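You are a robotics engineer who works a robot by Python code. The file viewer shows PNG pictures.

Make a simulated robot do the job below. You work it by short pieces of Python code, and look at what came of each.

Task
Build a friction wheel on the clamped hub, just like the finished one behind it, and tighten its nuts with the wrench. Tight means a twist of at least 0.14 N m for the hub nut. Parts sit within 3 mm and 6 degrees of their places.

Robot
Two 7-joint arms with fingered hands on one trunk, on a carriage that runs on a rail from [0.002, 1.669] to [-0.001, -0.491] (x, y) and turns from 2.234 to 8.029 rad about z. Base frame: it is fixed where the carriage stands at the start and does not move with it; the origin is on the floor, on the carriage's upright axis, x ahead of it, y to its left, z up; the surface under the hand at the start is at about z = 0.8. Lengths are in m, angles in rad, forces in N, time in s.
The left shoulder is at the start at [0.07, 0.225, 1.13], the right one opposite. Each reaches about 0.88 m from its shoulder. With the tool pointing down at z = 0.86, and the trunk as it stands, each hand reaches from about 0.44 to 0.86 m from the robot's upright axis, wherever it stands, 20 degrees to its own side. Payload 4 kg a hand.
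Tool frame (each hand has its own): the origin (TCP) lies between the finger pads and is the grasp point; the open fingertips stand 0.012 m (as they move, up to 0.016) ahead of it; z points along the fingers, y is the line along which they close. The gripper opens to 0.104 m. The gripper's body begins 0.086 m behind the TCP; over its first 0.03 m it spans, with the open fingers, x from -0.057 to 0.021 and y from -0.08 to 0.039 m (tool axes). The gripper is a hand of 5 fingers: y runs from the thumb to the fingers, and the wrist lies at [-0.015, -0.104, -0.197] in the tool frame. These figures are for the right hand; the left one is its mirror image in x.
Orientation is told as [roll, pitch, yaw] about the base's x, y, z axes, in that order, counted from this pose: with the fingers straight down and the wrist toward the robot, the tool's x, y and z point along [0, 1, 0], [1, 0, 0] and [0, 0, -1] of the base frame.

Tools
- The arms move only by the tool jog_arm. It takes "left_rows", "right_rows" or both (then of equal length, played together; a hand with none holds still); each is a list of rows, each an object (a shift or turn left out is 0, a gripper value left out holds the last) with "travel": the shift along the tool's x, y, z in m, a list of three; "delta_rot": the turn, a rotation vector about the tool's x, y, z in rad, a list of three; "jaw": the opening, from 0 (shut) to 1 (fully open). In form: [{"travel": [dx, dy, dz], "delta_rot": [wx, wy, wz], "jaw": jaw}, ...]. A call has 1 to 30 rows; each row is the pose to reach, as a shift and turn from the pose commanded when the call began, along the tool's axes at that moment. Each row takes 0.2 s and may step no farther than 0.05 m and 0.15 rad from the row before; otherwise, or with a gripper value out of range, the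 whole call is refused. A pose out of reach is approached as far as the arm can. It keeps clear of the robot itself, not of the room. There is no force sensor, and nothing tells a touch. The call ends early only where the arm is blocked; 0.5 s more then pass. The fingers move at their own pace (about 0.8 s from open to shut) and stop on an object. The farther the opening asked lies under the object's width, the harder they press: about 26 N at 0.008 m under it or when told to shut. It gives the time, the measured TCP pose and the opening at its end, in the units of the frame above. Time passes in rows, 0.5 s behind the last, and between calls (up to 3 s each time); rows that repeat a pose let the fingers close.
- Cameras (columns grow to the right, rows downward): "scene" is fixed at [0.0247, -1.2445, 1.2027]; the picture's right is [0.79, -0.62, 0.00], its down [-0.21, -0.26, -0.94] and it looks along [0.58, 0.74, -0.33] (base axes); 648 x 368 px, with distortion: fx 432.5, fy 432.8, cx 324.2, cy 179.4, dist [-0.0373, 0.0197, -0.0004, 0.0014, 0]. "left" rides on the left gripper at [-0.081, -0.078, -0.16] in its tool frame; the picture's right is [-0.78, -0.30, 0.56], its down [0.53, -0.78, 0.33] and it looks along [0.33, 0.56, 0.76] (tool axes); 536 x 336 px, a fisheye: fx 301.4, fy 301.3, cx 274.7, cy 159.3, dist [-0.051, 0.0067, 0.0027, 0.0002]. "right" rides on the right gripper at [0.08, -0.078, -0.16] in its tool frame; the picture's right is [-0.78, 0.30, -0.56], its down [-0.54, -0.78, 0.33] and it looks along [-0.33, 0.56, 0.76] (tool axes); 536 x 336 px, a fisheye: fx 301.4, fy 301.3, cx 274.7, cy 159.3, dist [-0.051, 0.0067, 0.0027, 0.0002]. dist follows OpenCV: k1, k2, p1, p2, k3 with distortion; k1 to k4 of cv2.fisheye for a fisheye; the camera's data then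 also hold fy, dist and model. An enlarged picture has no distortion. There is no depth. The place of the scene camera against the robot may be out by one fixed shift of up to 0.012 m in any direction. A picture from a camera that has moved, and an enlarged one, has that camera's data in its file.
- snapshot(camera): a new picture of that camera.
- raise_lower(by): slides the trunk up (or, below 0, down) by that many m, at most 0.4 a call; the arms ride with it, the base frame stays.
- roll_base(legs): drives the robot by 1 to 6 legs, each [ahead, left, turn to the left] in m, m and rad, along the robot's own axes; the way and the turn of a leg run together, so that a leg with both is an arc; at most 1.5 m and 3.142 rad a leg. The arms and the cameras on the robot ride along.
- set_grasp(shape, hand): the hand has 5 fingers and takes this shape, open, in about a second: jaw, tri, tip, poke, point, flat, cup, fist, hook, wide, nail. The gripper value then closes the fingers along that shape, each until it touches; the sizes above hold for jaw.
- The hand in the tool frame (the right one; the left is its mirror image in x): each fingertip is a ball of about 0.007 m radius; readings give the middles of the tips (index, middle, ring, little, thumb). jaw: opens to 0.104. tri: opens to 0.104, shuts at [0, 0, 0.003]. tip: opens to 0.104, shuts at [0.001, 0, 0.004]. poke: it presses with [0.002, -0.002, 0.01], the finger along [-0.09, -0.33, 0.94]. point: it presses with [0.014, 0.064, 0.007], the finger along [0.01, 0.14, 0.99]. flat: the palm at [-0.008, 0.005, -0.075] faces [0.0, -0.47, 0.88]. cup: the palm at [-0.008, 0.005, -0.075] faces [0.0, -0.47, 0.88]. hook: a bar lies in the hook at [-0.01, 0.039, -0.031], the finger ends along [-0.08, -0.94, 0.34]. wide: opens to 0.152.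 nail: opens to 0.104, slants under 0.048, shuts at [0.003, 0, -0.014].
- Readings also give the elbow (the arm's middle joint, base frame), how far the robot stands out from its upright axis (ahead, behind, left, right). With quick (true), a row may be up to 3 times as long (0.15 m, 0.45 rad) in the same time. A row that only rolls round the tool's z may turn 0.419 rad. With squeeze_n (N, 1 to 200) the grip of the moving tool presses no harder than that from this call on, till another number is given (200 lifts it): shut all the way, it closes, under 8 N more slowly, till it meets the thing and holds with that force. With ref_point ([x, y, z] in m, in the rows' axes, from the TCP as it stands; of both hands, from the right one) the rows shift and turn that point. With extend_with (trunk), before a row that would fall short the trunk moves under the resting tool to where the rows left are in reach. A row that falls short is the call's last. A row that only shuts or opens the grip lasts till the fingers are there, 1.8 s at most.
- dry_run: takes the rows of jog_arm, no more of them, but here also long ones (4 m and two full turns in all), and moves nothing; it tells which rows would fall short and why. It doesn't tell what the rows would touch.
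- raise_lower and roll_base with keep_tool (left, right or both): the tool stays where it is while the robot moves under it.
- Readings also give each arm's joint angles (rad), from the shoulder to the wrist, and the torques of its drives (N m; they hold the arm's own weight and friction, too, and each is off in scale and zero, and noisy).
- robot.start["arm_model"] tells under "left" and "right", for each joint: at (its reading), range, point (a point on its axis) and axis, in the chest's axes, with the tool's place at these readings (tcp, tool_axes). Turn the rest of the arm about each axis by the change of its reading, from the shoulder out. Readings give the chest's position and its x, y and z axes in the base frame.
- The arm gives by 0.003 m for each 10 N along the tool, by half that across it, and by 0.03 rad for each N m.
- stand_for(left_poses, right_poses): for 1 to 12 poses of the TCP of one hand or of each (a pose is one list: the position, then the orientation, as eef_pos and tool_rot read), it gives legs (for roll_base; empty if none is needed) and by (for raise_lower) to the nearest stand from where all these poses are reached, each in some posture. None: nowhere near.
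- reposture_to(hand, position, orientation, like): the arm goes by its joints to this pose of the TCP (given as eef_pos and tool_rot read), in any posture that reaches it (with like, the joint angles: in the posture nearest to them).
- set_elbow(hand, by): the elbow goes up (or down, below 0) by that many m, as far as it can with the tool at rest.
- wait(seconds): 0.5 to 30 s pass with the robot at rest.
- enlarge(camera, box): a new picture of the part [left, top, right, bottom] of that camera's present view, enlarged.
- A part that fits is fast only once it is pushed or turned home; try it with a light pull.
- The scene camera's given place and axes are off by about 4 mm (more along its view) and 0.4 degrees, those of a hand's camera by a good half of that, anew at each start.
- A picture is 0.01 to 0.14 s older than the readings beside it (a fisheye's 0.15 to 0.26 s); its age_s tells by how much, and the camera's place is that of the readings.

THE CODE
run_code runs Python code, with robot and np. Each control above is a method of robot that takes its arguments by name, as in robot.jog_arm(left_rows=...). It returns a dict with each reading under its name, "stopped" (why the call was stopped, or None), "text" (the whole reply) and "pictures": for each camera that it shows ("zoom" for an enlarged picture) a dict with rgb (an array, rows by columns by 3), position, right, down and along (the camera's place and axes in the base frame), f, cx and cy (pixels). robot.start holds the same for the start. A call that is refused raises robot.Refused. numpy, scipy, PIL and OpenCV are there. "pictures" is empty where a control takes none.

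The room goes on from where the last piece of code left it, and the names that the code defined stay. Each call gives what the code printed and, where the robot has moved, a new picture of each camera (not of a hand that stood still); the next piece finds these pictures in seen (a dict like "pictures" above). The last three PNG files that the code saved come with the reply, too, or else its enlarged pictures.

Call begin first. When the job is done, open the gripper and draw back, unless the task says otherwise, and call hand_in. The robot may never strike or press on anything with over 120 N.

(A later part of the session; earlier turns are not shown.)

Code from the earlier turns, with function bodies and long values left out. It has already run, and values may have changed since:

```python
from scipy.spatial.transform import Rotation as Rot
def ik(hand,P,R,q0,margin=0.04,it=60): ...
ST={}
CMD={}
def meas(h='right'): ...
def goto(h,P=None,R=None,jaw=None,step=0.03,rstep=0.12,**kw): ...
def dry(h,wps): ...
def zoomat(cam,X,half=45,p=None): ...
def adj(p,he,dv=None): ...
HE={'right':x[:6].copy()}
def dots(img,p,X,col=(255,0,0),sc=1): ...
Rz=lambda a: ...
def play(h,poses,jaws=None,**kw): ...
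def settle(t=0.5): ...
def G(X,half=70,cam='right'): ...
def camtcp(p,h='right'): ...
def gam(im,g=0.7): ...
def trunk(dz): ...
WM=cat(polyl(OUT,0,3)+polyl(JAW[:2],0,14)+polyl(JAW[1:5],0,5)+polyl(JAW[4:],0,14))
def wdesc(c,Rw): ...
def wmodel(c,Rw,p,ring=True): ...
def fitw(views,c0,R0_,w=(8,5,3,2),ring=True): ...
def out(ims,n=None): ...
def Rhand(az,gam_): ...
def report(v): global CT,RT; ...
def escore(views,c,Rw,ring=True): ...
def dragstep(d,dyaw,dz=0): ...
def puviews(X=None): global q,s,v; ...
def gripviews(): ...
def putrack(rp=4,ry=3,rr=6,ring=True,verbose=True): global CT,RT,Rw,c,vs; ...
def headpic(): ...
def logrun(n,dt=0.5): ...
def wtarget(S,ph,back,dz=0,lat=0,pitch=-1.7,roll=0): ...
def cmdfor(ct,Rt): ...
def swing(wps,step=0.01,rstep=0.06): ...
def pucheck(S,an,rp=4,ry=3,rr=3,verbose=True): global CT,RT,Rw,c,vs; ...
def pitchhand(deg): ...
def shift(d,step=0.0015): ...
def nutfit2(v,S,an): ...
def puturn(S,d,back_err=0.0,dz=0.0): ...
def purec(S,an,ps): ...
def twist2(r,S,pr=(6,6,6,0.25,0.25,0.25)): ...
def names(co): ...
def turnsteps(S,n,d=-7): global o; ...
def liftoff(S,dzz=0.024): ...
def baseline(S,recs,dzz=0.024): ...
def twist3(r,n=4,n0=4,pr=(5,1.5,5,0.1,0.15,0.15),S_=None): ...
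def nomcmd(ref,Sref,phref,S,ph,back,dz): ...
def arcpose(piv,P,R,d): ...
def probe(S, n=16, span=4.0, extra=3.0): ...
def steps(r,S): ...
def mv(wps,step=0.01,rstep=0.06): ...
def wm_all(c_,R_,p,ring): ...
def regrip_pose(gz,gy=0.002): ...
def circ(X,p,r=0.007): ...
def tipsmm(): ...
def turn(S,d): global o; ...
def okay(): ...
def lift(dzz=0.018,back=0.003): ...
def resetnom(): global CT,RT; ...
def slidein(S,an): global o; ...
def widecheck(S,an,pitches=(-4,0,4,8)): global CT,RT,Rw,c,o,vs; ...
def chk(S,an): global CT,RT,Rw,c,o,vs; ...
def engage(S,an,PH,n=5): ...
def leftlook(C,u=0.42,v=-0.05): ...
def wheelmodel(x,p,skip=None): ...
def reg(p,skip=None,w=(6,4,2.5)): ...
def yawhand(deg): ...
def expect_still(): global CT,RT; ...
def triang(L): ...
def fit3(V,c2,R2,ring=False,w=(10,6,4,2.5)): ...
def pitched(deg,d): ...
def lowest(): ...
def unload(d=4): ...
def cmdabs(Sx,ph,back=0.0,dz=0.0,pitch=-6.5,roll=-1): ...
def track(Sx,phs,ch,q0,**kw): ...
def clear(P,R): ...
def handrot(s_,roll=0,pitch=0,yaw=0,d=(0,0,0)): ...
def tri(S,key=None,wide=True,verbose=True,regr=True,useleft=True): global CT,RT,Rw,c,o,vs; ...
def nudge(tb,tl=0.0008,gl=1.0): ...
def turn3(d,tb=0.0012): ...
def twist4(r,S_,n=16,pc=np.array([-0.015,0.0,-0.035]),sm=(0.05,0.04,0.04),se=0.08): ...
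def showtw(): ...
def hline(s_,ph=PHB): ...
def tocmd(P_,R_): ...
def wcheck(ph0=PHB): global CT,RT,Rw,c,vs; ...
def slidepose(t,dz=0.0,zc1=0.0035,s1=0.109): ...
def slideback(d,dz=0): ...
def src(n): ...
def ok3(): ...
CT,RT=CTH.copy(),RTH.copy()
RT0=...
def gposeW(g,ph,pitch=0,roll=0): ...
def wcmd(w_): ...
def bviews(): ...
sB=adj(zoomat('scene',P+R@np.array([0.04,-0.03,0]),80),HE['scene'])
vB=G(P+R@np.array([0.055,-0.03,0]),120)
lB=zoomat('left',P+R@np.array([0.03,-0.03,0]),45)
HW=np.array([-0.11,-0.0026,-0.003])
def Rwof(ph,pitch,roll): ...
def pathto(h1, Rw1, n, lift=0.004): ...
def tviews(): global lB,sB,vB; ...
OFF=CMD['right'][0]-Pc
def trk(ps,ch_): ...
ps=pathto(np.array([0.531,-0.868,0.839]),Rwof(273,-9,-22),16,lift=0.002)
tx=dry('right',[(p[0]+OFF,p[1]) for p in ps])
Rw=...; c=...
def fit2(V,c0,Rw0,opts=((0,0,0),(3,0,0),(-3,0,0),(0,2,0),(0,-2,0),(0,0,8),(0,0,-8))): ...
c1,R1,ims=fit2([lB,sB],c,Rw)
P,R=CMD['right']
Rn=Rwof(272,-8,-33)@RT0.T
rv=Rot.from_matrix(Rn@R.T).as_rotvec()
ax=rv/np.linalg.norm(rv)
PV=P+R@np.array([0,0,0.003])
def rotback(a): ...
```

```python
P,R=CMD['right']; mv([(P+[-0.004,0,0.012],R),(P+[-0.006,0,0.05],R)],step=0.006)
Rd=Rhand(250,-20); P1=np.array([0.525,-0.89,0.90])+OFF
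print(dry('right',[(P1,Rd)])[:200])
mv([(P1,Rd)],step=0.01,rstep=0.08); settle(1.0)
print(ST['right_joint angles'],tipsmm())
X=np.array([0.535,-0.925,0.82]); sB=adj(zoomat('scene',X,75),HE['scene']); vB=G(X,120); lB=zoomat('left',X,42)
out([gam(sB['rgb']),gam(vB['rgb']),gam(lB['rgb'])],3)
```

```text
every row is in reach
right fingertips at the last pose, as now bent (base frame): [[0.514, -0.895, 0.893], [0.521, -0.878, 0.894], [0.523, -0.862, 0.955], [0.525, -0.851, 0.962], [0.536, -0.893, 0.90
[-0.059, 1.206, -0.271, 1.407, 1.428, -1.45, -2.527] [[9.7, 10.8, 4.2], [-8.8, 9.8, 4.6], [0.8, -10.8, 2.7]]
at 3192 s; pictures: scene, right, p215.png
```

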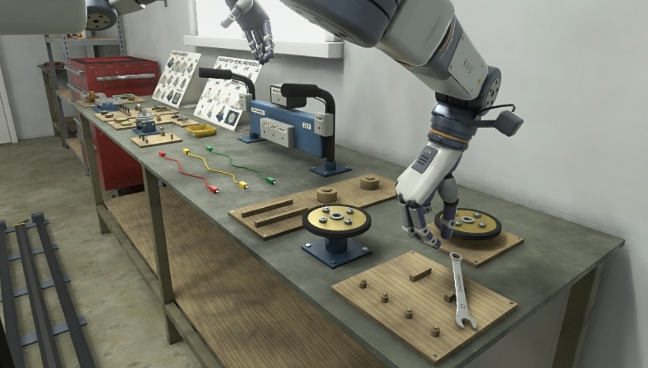

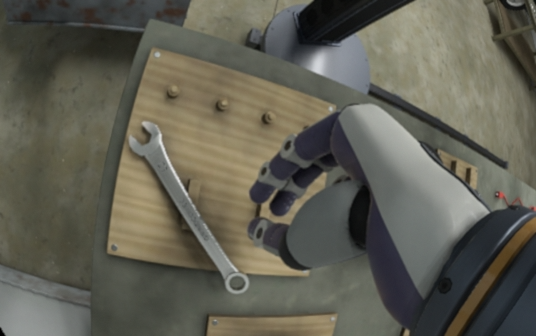

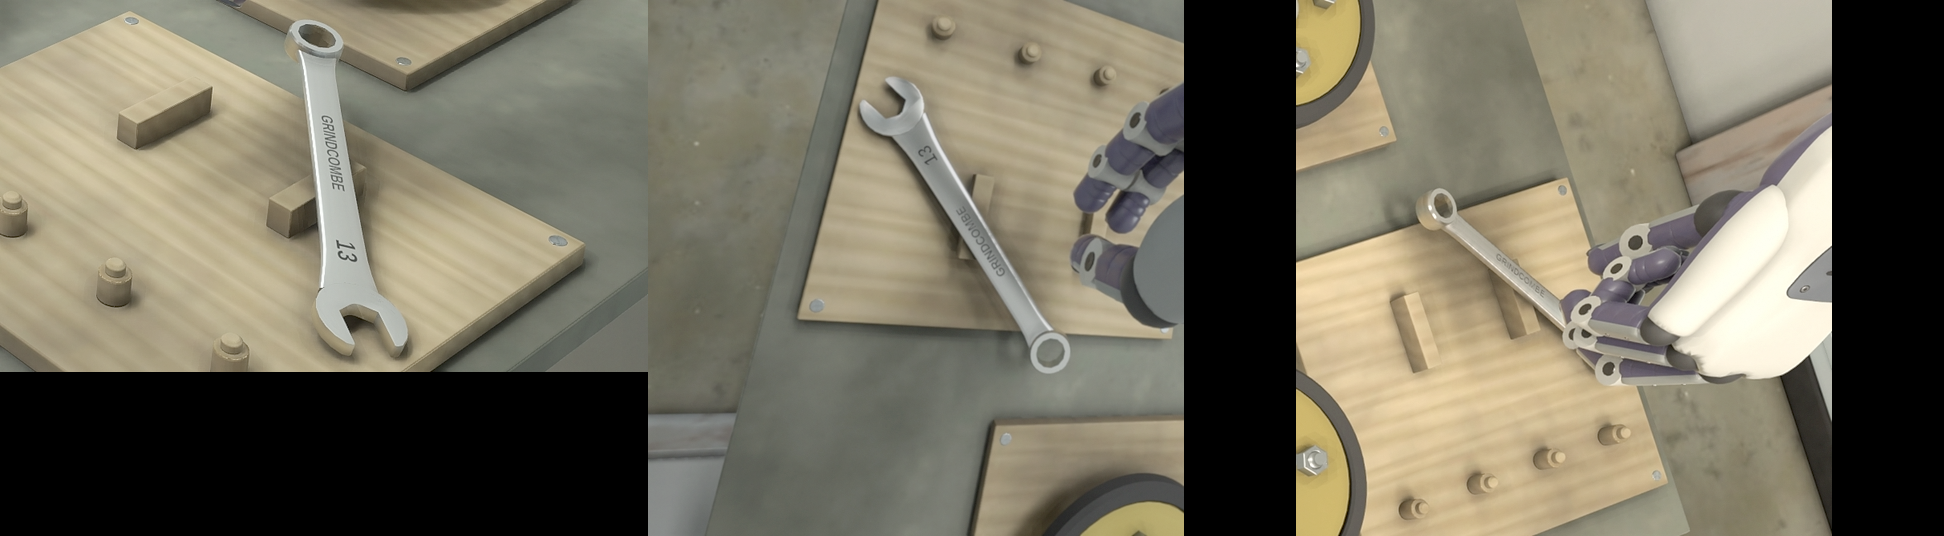

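```python
X1,e1=triang([(sB,np.array([367.,318.])),(vB,np.array([888.-648,103.]))]); print(X1,e1)
X3,e3=triang([(sB,np.array([318.,38.])),(vB,np.array([1050.-648,352.]))]); print(X3,e3,np.linalg.norm(X1-X3))
d=(X1-X3)/np.linalg.norm(X1-X3)
c,Rw,ims=fit2([vB,sB],X1,Rwof(np.degrees(np.arctan2(d[1],d[0]))-1,np.degrees(np.arcsin(d[2])),-5))
for s_ in (0,43,68,90,110,130,152): print(s_,(c+Rw@np.array([-s_/1000,-0.0026,-0.003])).round(4))
Pc,Rc=camtcp(vB); print(CMD['right'][0]-Pc)
out(ims,2)
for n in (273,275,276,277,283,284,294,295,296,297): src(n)
```

```text
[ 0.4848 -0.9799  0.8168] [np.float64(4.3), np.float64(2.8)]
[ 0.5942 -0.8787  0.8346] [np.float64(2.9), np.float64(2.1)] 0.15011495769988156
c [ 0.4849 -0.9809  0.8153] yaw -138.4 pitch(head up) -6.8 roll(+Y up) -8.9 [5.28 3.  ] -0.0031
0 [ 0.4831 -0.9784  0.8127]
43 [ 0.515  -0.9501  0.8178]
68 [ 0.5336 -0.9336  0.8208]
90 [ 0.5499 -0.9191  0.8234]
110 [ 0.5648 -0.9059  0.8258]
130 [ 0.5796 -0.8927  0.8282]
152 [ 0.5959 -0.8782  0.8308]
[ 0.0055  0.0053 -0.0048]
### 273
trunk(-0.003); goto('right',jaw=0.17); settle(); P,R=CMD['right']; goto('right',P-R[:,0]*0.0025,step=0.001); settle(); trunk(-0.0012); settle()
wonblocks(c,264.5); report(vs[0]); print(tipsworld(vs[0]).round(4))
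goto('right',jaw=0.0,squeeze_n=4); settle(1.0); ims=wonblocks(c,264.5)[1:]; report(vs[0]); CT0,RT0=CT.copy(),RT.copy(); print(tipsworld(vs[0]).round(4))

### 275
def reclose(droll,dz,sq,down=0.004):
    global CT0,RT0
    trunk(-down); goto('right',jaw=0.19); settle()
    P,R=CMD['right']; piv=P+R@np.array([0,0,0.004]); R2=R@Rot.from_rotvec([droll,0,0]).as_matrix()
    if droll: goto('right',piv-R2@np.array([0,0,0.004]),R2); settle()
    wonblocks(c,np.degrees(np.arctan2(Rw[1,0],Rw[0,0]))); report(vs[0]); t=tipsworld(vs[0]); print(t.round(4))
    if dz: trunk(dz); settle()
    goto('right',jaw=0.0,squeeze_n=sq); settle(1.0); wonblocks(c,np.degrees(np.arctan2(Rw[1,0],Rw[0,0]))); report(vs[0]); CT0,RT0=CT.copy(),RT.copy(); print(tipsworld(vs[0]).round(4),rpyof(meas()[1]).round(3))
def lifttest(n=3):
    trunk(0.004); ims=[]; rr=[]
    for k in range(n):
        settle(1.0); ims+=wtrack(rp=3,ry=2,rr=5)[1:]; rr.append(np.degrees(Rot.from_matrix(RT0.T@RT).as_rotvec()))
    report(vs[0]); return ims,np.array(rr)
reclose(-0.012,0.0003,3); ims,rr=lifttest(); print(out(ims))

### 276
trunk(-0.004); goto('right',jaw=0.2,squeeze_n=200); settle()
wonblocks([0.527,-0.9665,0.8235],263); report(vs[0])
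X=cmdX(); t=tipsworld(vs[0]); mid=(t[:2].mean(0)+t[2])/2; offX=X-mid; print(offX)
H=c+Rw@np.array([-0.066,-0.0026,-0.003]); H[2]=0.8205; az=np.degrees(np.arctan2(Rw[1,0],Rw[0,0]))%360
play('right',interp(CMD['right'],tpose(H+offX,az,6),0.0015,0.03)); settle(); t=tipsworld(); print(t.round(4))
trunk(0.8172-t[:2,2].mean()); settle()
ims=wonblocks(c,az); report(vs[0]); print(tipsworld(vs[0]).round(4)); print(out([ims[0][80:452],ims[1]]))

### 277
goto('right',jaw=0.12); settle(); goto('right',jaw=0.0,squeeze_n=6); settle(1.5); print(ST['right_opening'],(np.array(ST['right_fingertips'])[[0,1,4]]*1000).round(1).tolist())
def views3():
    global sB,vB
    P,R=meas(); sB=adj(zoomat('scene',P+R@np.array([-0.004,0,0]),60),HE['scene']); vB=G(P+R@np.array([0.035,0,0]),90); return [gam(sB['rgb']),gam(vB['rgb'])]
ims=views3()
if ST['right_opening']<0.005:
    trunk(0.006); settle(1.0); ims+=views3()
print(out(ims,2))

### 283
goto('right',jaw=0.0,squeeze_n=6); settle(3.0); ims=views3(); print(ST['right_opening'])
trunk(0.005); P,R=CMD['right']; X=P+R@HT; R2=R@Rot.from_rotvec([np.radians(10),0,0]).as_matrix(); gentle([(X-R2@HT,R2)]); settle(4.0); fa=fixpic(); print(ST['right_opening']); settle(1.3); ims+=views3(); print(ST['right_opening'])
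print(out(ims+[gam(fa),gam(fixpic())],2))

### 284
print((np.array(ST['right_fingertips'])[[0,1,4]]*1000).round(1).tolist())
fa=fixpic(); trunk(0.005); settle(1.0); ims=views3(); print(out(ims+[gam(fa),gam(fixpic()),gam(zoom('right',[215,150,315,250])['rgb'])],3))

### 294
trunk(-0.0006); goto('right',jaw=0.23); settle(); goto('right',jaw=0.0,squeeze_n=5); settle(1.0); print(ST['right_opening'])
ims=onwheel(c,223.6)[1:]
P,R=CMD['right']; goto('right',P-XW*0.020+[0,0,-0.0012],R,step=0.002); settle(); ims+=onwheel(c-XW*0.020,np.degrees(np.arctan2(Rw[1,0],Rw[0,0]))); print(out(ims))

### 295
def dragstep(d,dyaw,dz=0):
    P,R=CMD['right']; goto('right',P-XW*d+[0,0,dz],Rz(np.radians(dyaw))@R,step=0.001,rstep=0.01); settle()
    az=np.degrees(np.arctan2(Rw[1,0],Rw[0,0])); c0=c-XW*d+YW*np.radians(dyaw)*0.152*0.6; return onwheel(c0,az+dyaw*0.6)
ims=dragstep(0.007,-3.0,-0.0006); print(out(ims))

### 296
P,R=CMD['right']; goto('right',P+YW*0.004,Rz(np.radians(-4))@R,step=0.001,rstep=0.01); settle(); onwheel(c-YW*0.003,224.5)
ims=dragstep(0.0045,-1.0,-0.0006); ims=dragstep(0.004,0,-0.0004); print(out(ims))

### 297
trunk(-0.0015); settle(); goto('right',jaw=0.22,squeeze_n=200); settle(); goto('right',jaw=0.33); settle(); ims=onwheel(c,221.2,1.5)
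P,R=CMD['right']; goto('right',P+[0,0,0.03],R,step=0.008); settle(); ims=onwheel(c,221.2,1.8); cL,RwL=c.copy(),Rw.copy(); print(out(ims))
at 3192 s; pictures: p216.png
```

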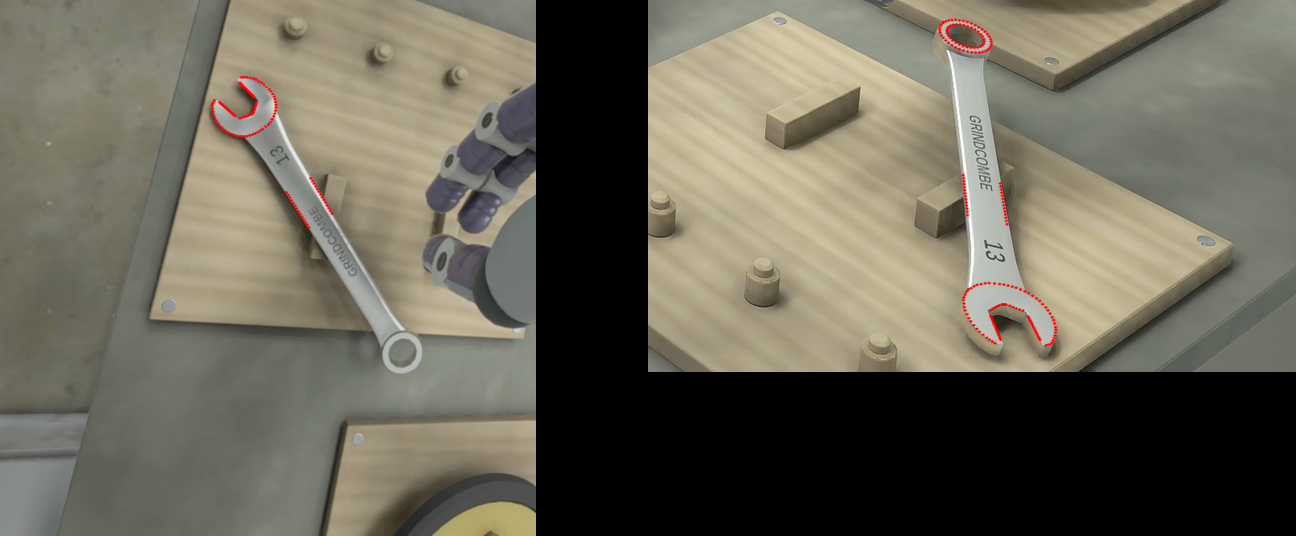

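```python
Xring=c+Rw@np.array([-0.1522,-0.0022,-0.003]); Pc,Rc_=camtcp(vB); off=CMD['right'][0]-Pc; print(Xring,off)
RP=np.array([0,-0.001,0.0036])
def ringpose(X,az): Rg=Rhand(az,3); return np.array(X)-Rg@RP+off,Rg
print(dry('right',[ringpose(Xring+[0,0,0.05],202),ringpose(Xring,202),ringpose([0.6,-0.845,0.83],215),ringpose([0.57,-0.822,0.828],235),ringpose([0.535,-0.817,0.823],251)])[:200])
for X,az in ((Xring,202),([0.605,-0.855,0.83],208),([0.535,-0.817,0.823],251)):
    P_,R_=ringpose(X,az); print(clear(P_-off,R_))
goto('right',*ringpose(Xring+[0,0,0.05],202),jaw=0.33,step=0.015,rstep=0.09)
goto('right',*ringpose(Xring+[0,0,0.016],202),step=0.008); settle()
def bfit(c0,Rw0):
    global c,Rw,vB,sB
    X=c0+Rw0@np.array([-0.075,0,0]); sB=adj(zoomat('scene',X,75),HE['scene']); vB=G(X,120)
    c,Rw,ims=fit2([vB,sB],c0,Rw0,opts=((0,0,0),(3,0,0),(-3,0,0),(0,2,0),(0,-2,0))); report(vB); return ims
ims=bfit(c,Rw); print(ST['right_joint angles'])
out(ims+gripviews(),2)
```

```text
[ 0.5964 -0.8783  0.8307] [ 0.0055  0.0053 -0.0048]
right hand would fall short: row 2, 3, 4 (row 2: the arm is stretched; short by 0.048 m and 0.017 rad; another posture of the arm reaches the last pose; with extend_with the robot looks for a place fr
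{'wheel': np.float64(119.0), 'ped': np.float64(289.0), 'model': np.float64(27.0), 'low': np.float64(0.829)}
{'wheel': np.float64(104.0), 'ped': np.float64(263.0), 'model': np.float64(23.0), 'low': np.float64(0.829)}
{'wheel': np.float64(10.0), 'ped': np.float64(225.0), 'model': np.float64(121.0), 'low': np.float64(0.822)}
NOTE: {'right hand out of reach, approached as far as the arm can': 'row 1 (row 1: the arm is stretched; short by 0.009 m and 0.0 rad)'}
Traceback (most recent call last):
  File "code475", line 9, in <module>
    goto('right',*ringpose(Xring+[0,0,0.016],202),step=0.008); settle()
    ~~~~^^^^^^^^^^^^^^^^^^^^^^^^^^^^^^^^^^^^^^^^^^^^^^^^^^^^^
  File "code7", line 35, in goto
    return play(h,ps,[jaw]*len(ps),**kw)
  File "code17", line 19, in play
    sync(h); raise RuntimeError('move fell short')
             ^^^^^^^^^^^^^^^^^^^^^^^^^^^^^^^^^^^^^
RuntimeError: move fell short
at 3195 s; pictures: scene, right
```

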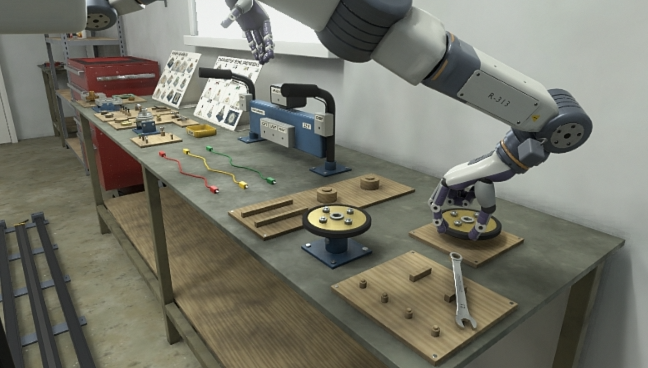

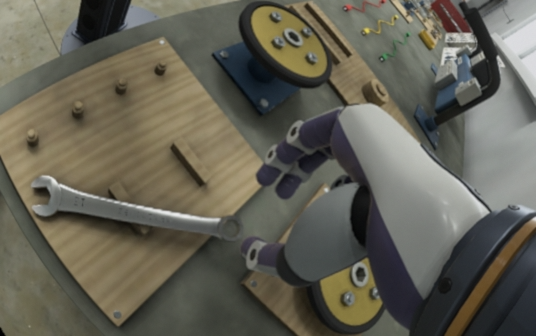

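```python
ch=(np.array(ST['chest position']),np.array(ST['chest axes']).T); print(ch[0],ST['right_joint angles'],ST['trunk travel left (down, up)'])
for dz in (-0.06,-0.10,-0.14):
    for a0 in (202,215):
        q=np.array(ST['right_joint angles']); s=''
        for X,az in ((Xring+[0,0,0.03],a0),(Xring,a0),([0.605,-0.855,0.83],a0+6),([0.57,-0.822,0.828],a0+33),([0.535,-0.817,0.823],a0+49)):
            P_,R_=ringpose(X,az); P_=P_-off
            q,ok=ik('right',ch[1].T@(P_-ch[0]-[0,0,dz]),ch[1].T@R_,q,it=200); s+=' | %s %s'%(ok,q[[3,4,5,6]].round(2))
        print(dz,a0,s)
```

```text
[-0.0006 -0.4855  1.3699] [0.805, 0.813, -0.337, 0.126, 1.325, -1.709, -2.503] [-0.864, 0.076]
-0.06 202  | True [ 0.56  1.45 -1.79 -2.26] | True [ 0.33  1.38 -1.74 -2.4 ] | True [ 0.28  1.32 -1.76 -2.46] | True [ 0.71  1.31 -1.89 -2.56] | True [ 0.96  1.3  -1.93 -2.65]
-0.06 215  | True [ 0.4   1.32 -1.86 -2.51] | False [ 0.07  1.14 -1.77 -2.72] | False [ 0.07  1.04 -1.77 -2.77] | False [ 0.07  1.57 -1.84 -2.96] | False [ 0.07  1.78 -1.83 -2.96]
-0.1 202  | True [ 0.73  1.51 -1.84 -2.14] | True [ 0.61  1.47 -1.8  -2.22] | True [ 0.59  1.42 -1.83 -2.28] | True [ 0.87  1.38 -1.96 -2.46] | True [ 1.08  1.42 -1.97 -2.57]
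-0.1 215  | True [ 0.62  1.4  -1.94 -2.37] | True [ 0.48  1.35 -1.89 -2.46] | True [ 0.46  1.3  -1.91 -2.51] | True [ 0.86  1.42 -1.96 -2.63] | True [ 1.12  1.4  -1.97 -2.72]
-0.14 202  | True [ 0.85  1.56 -1.89 -2.05] | True [ 0.77  1.52 -1.85 -2.11] | True [ 0.75  1.47 -1.89 -2.16] | True [ 0.98  1.54 -1.97 -2.37] | True [ 1.18  1.59 -1.95 -2.49]
-0.14 215  | True [ 0.76  1.64 -1.92 -2.26] | True [ 0.66  1.6  -1.89 -2.33] | True [ 0.65  1.55 -1.92 -2.38] | True [ 0.98  1.57 -1.97 -2.54] | True [ 1.21  1.56 -1.96 -2.65]
at 3195 s; pictures: none, as the robot has not moved
```

```python
P,R=CMD['right']; goto('right',P+[-0.01,0.01,0.125],R,step=0.02); trunk(-0.11); settle()
Pc,Rc_=camtcp(G(Xring,100)); off=CMD['right'][0]-Pc; print(off,meas()[0]-Pc,meas('left')[0])
tx=dry('right',[ringpose(Xring+[0,0,0.03],200),ringpose(Xring,200),ringpose([0.605,-0.855,0.83],207),ringpose([0.57,-0.822,0.828],233),ringpose([0.535,-0.817,0.823],249)]); print(tx[:200])
def bfit(c0,Rw0):
    global c,Rw,vB,sB
    X=c0+Rw0@np.array([-0.075,0,0]); sB=adj(zoomat('scene',X,75),HE['scene']); vB=G(X,120)
    c,Rw,ims=fit2([vB,sB],c0,Rw0,opts=((0,0,0),(3,0,0),(-3,0,0),(0,2,0),(0,-2,0))); report(vB); return ims
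if tx.startswith('every'):
    goto('right',*ringpose(Xring+[0,0,0.04],200),step=0.012); goto('right',*ringpose(Xring+[0,0,0.018],200),step=0.006); settle()
ims=bfit(c,Rw); print(ST['right_joint angles'],tipsmm())
out(ims+gripviews(),2)
```

```text
[ 0.0018 -0.0006 -0.0006] [ 0.0005 -0.0002  0.001 ] [ 0.4857 -0.3856  1.0605]
every row is in reach
right fingertips at the last pose, as now bent (base frame): [[0.507, -0.817, 0.825], [0.515, -0.801, 0.824], [0.552, -0.798, 0.882], [0.558, -0.788, 0.889], [0.557, -0.827, 0.82
c [ 0.4841 -0.981   0.8154] yaw -138.4 pitch(head up) -6.7 roll(+Y up) -9.2 [5.24 3.53] -0.0029
c [ 0.4841 -0.981   0.8154] yaw -138.4 pitch(head up) -6.7 roll(+Y up) -9.2 handle [ 0.5328 -0.9337  0.8209] 
 tips in wrench [[-157.1, -28.0, 13.2], [-173.7, -20.5, 12.0], [-147.0, 21.0, 20.9]] 0.0347
[0.501, 1.002, -0.241, 0.716, 1.59, -1.792, -2.122] [[9.0, 24.7, 4.1], [-9.2, 24.1, 4.4], [0.0, -25.1, 2.8]]
at 3202 s; pictures: scene, right, left, p217.png
```

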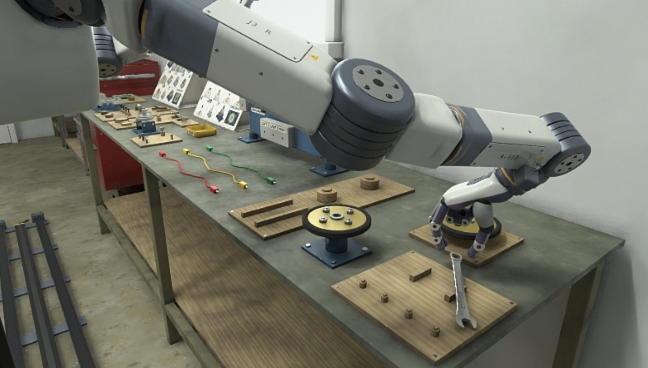

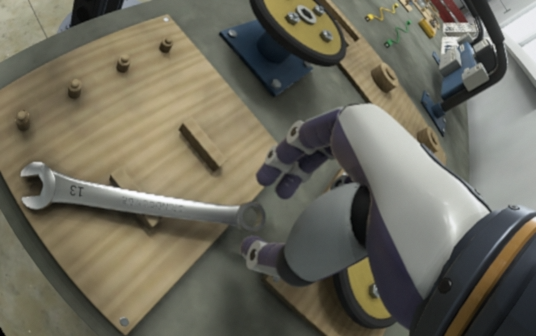

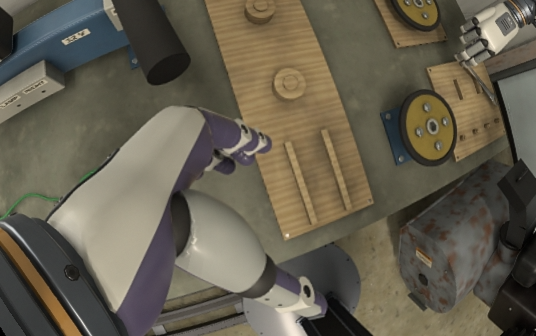

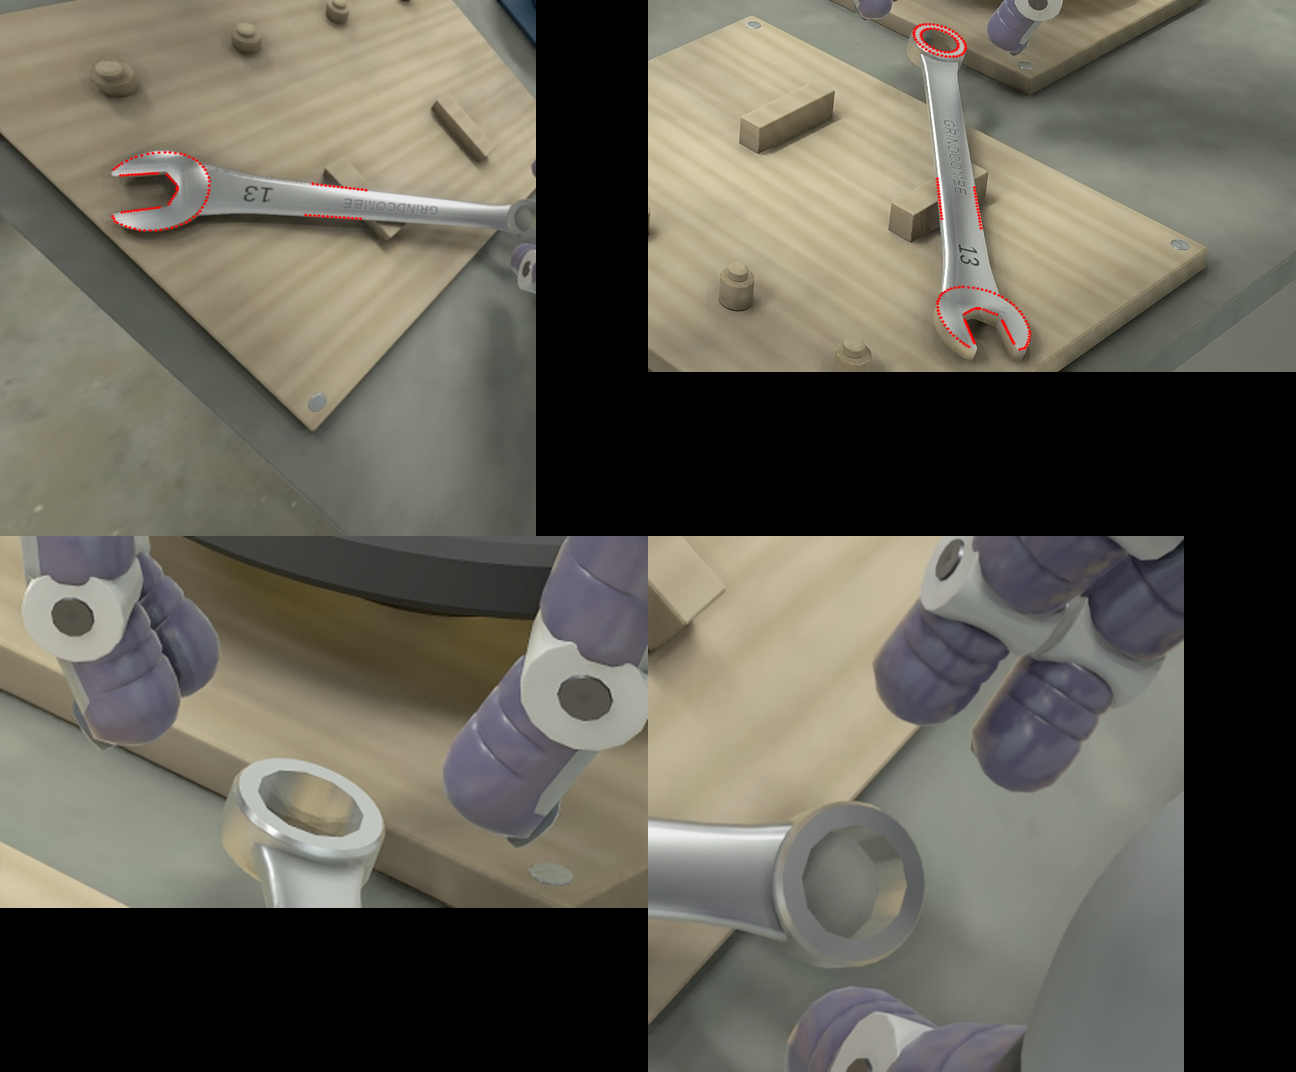

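```python
Xring=c+Rw@np.array([-0.1522,-0.0022,-0.003]); Pc,Rc_=camtcp(vB); off=CMD['right'][0]-Pc; print(Xring,off)
goto('right',*ringpose(Xring+[0,0,0.008],200),step=0.005); goto('right',*ringpose(Xring+[0,0,-0.0005],200),step=0.003); settle()
ims=bfit(c,Rw); ims0=gripviews()
out(ims+ims0,2)
```

```text
[ 0.5956 -0.8785  0.8307] [ 0.0004 -0.0007  0.0004]
c [ 0.4841 -0.9796  0.8151] yaw -138.4 pitch(head up) -6.8 roll(+Y up) -9.3 [5.22 3.46] -0.0015
c [ 0.4841 -0.9796  0.8151] yaw -138.4 pitch(head up) -6.8 roll(+Y up) -9.3 handle [ 0.5328 -0.9322  0.8206] 
 tips in wrench [[-151.5, -26.0, -2.8], [-168.1, -18.5, -3.9], [-141.5, 23.0, 5.1]] 0.0347
at 3204 s; pictures: scene, right, p218.png
```

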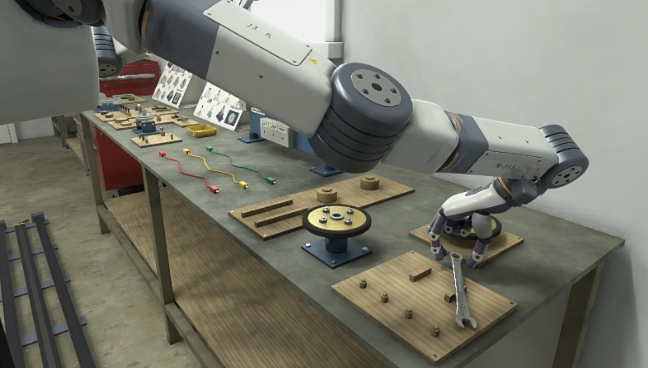

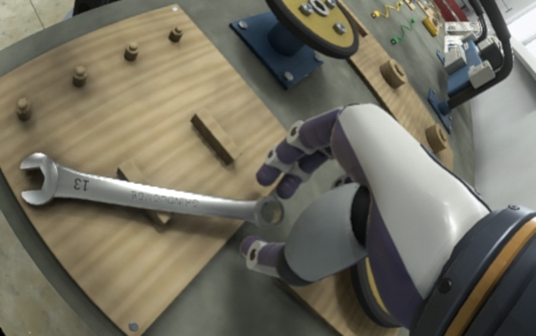

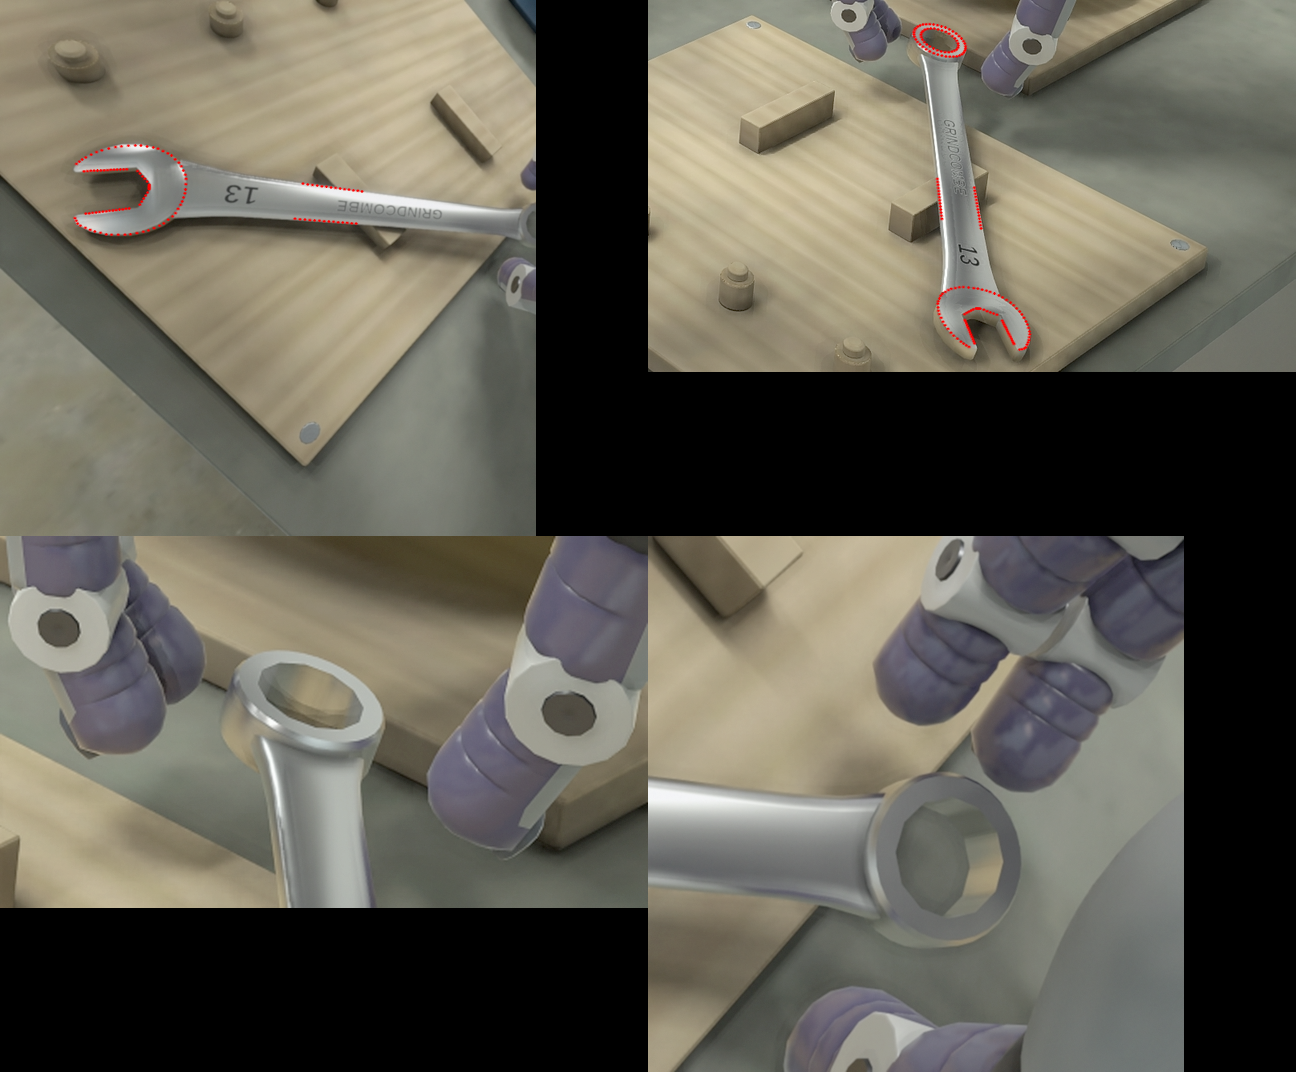

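```python
def ringpose(X,az,g=3): Rg=Rhand(az,g); return np.array(X)-Rg@RP+off,Rg
goto('right',*ringpose(Xring+[0.0005,0.0005,-0.0007],200,9),rstep=0.05); goto('right',jaw=0.26); settle()
goto('right',jaw=0.0,squeeze_n=5); settle(1.0); print(ST['right_opening'],tipsmm())
ims=bfit(c,Rw)
out(ims+gripviews(),2)
```

```text
0.0119 [[9.1, 12.5, 3.5], [-9.2, 10.5, 3.5], [-0.8, -16.6, 3.3]]
c [ 0.4851 -0.9843  0.815 ] yaw -137.3 pitch(head up) -6.3 roll(+Y up) -5.0 [5.15 3.34] -0.0031
c [ 0.4851 -0.9843  0.815 ] yaw -137.3 pitch(head up) -6.3 roll(+Y up) -5.0 handle [ 0.5331 -0.9361  0.8197] 
 tips in wrench [[-149.7, -15.5, 2.2], [-165.7, -6.5, 0.8], [-147.3, 15.1, 0.7]] 0.0119
at 3209 s; pictures: scene, right, p219.png
```

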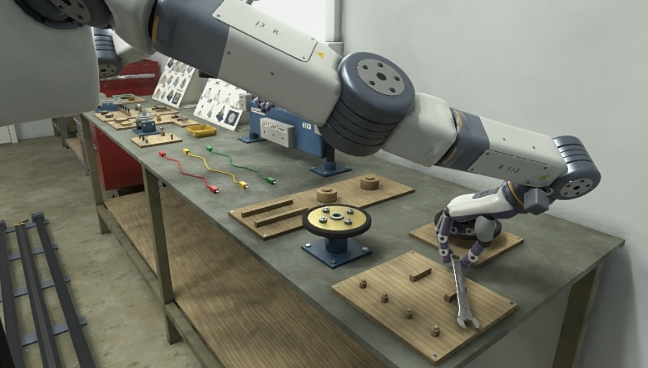

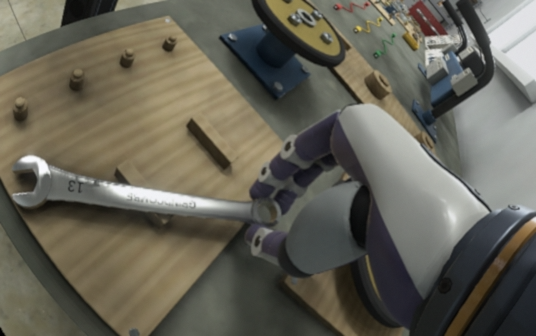

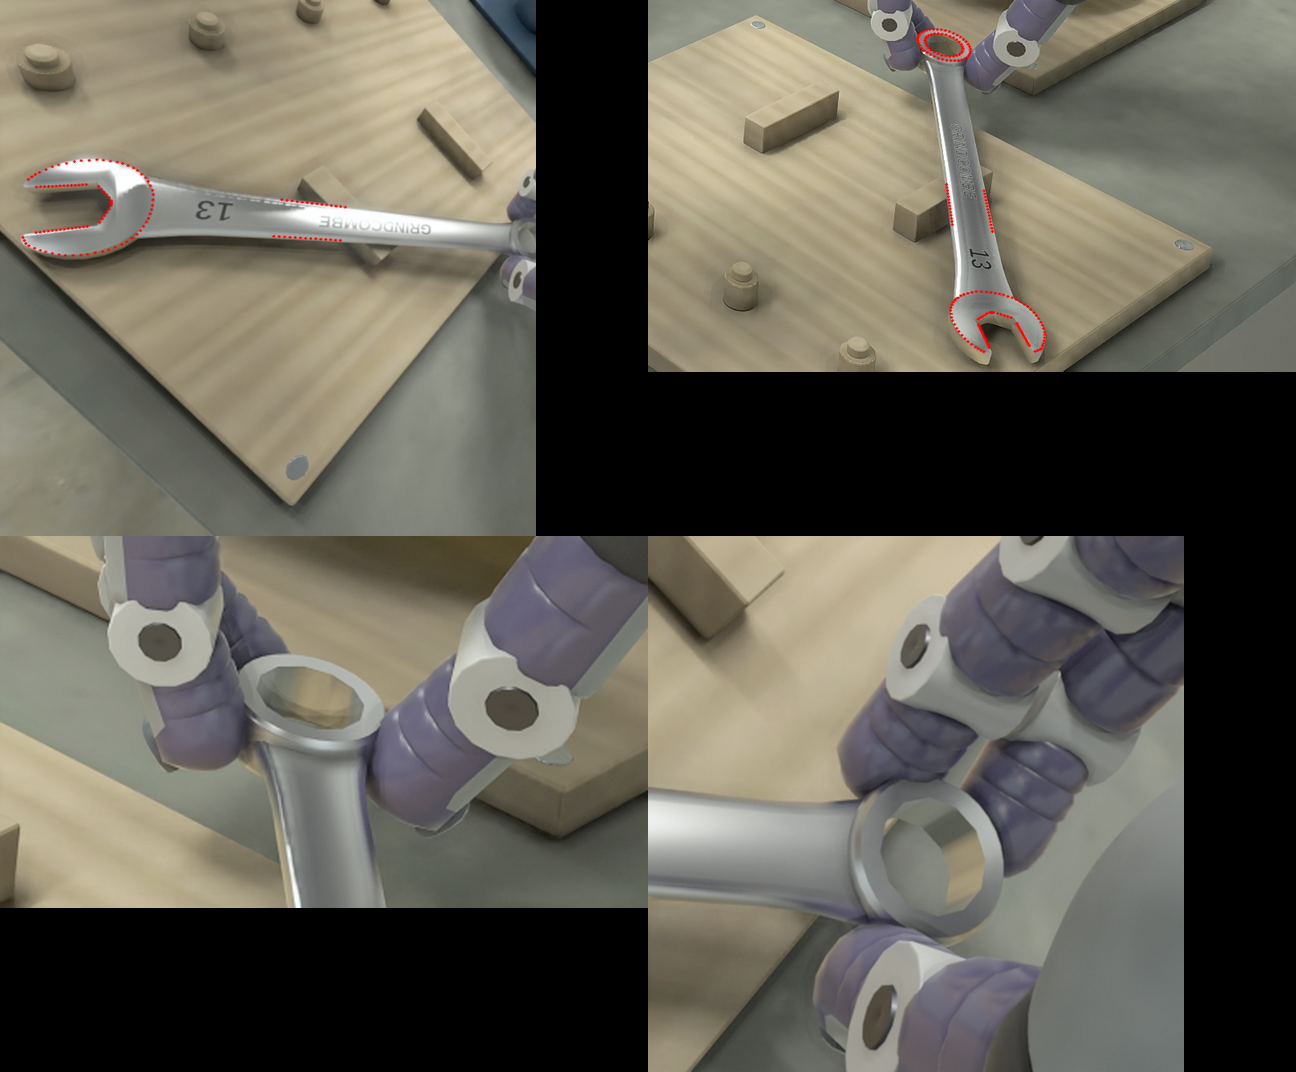

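```python
RINGW=np.array([-0.1522,-0.0022,-0.003]); K=np.array([0.5395,-0.927]); Pc,Rc_=camtcp(vB); off=CMD['right'][0]-Pc
print('ring',c+Rw@RINGW,off)
def dragpose(r_,az,z,roll):
    pit=-np.degrees(np.arctan((z-0.8200)/r_)); Rk=Rwof(az,pit,roll); X=np.r_[K-r_*np.array([np.cos(np.radians(az)),np.sin(np.radians(az))]),z]
    ck=X-Rk@RINGW; R_=Rk@RT.T; return (ck-R_@CT+off,R_),ck,Rk
W=[dragpose(0.092,224,0.829,-3),dragpose(0.104,232,0.829,-1),dragpose(0.108,245,0.829,0)]
W2=[dragpose(0.110,258,0.828,0),dragpose(0.110,270,0.826,0),dragpose(0.110,270,0.8205,0)]
tx=dry('right',[w[0] for w in W+W2]); print(tx[:200],[clear(w[0][0]-off,w[0][1]) for w in W2[-1:]])
if tx.startswith('every'):
    mv([w[0] for w in W],step=0.003,rstep=0.03); settle(); print(ST['right_opening'],tipsmm())
    ims=bfit(W[-1][1],W[-1][2]); print('ring',c+Rw@RINGW)
out(ims+gripviews(),2)
```

```text
ring [ 0.5949 -0.8797  0.8289] [0.0012 0.0008 0.0005]
every row is in reach
right fingertips at the last pose, as now bent (base frame): [[0.523, -0.82, 0.824], [0.531, -0.804, 0.822], [0.557, -0.792, 0.887], [0.563, -0.781, 0.891], [0.554, -0.823, 0.823 [{'wheel': np.float64(8.0), 'ped': np.float64(219.0), 'model': np.float64(112.0), 'low': np.float64(0.821)}]
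0.0113 [[8.6, 10.9, 5.5], [-9.2, 10.5, 3.5], [-0.8, -16.6, 3.3]]
c [ 0.5191 -0.9663  0.8217] yaw -115.9 pitch(head up) -4.6 roll(+Y up) 0.1 [5.06 4.09] -0.0018
c [ 0.5191 -0.9663  0.8217] yaw -115.9 pitch(head up) -4.6 roll(+Y up) 0.1 handle [ 0.5465 -0.904   0.8241] 
 tips in wrench [[-149.9, -14.6, 1.4], [-166.3, -7.4, 2.1], [-148.4, 14.5, 1.8]] 0.0113
ring [ 0.5836 -0.8287  0.8308]
at 3215 s; pictures: scene, right, p220.png
```

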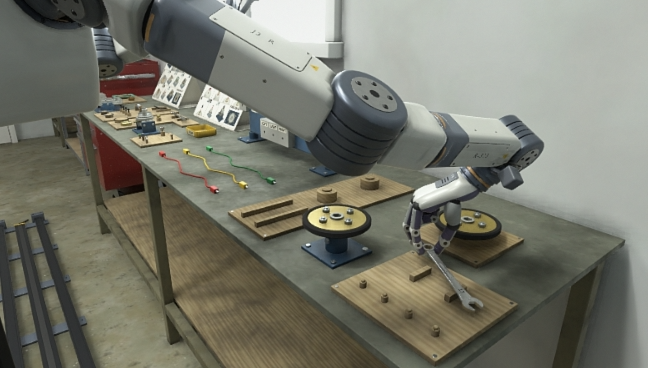

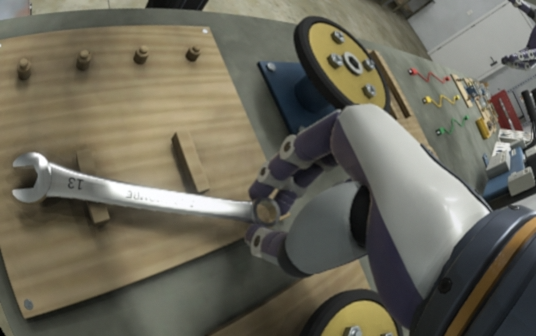

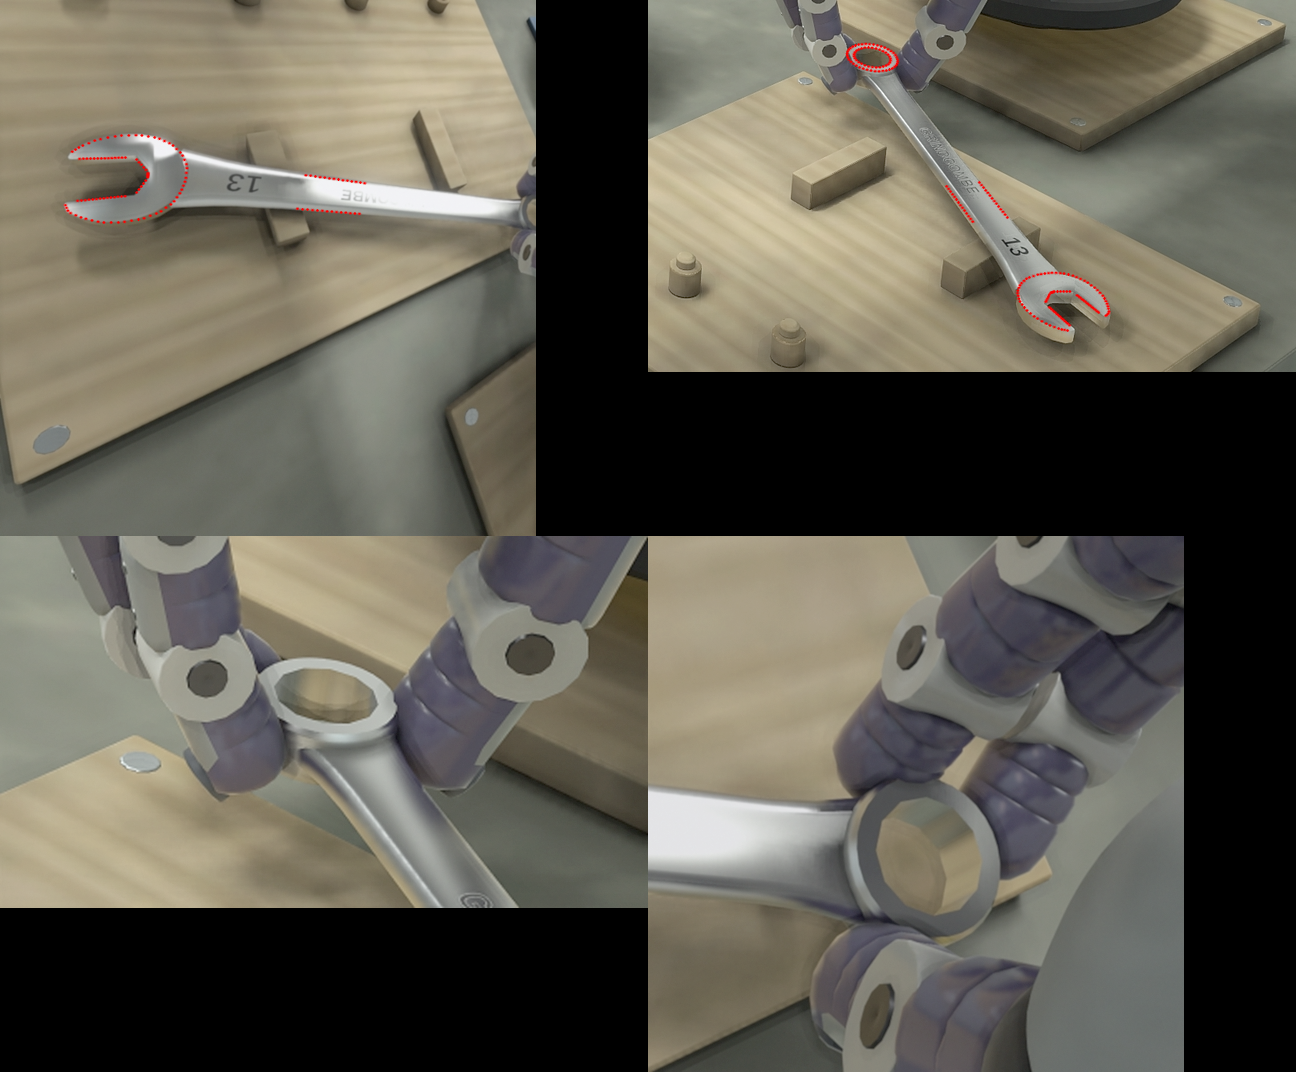

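```python
Pc,Rc_=camtcp(vB); off=CMD['right'][0]-Pc; K=np.array([0.5365,-0.927])
W2=[dragpose(0.108,257,0.829,0),dragpose(0.108,270,0.827,0),dragpose(0.108,270,0.8215,0)]
print([clear(w[0][0]-off,w[0][1]) for w in W2])
mv([w[0] for w in W2],step=0.003,rstep=0.03); settle(); print(ST['right_opening'],tipsmm())
ims=bfit(W2[-1][1],W2[-1][2]); print('ring',c+Rw@RINGW)
out(ims+gripviews(),2)
```

```text
[{'wheel': np.float64(41.0), 'ped': np.float64(220.0), 'model': np.float64(99.0), 'low': np.float64(0.83)}, {'wheel': np.float64(13.0), 'ped': np.float64(224.0), 'model': np.float64(121.0), 'low': np.float64(0.828)}, {'wheel': np.float64(8.0), 'ped': np.float64(222.0), 'model': np.float64(116.0), 'low': np.float64(0.823)}]
0.0113 [[8.6, 10.9, 5.5], [-9.2, 10.5, 3.5], [-0.8, -16.6, 3.3]]
c [ 0.5387 -0.9718  0.8252] yaw -90.2 pitch(head up) 0.1 roll(+Y up) -0.4 [5.07 3.41] -0.0037
c [ 0.5387 -0.9718  0.8252] yaw -90.2 pitch(head up) 0.1 roll(+Y up) -0.4 handle [ 0.5364 -0.9038  0.8221] 
 tips in wrench [[-149.4, -15.5, -0.3], [-165.9, -8.5, 0.7], [-148.1, 13.6, 0.1]] 0.0113
ring [ 0.5371 -0.8196  0.822 ]
at 3219 s; pictures: scene, right, p221.png
```

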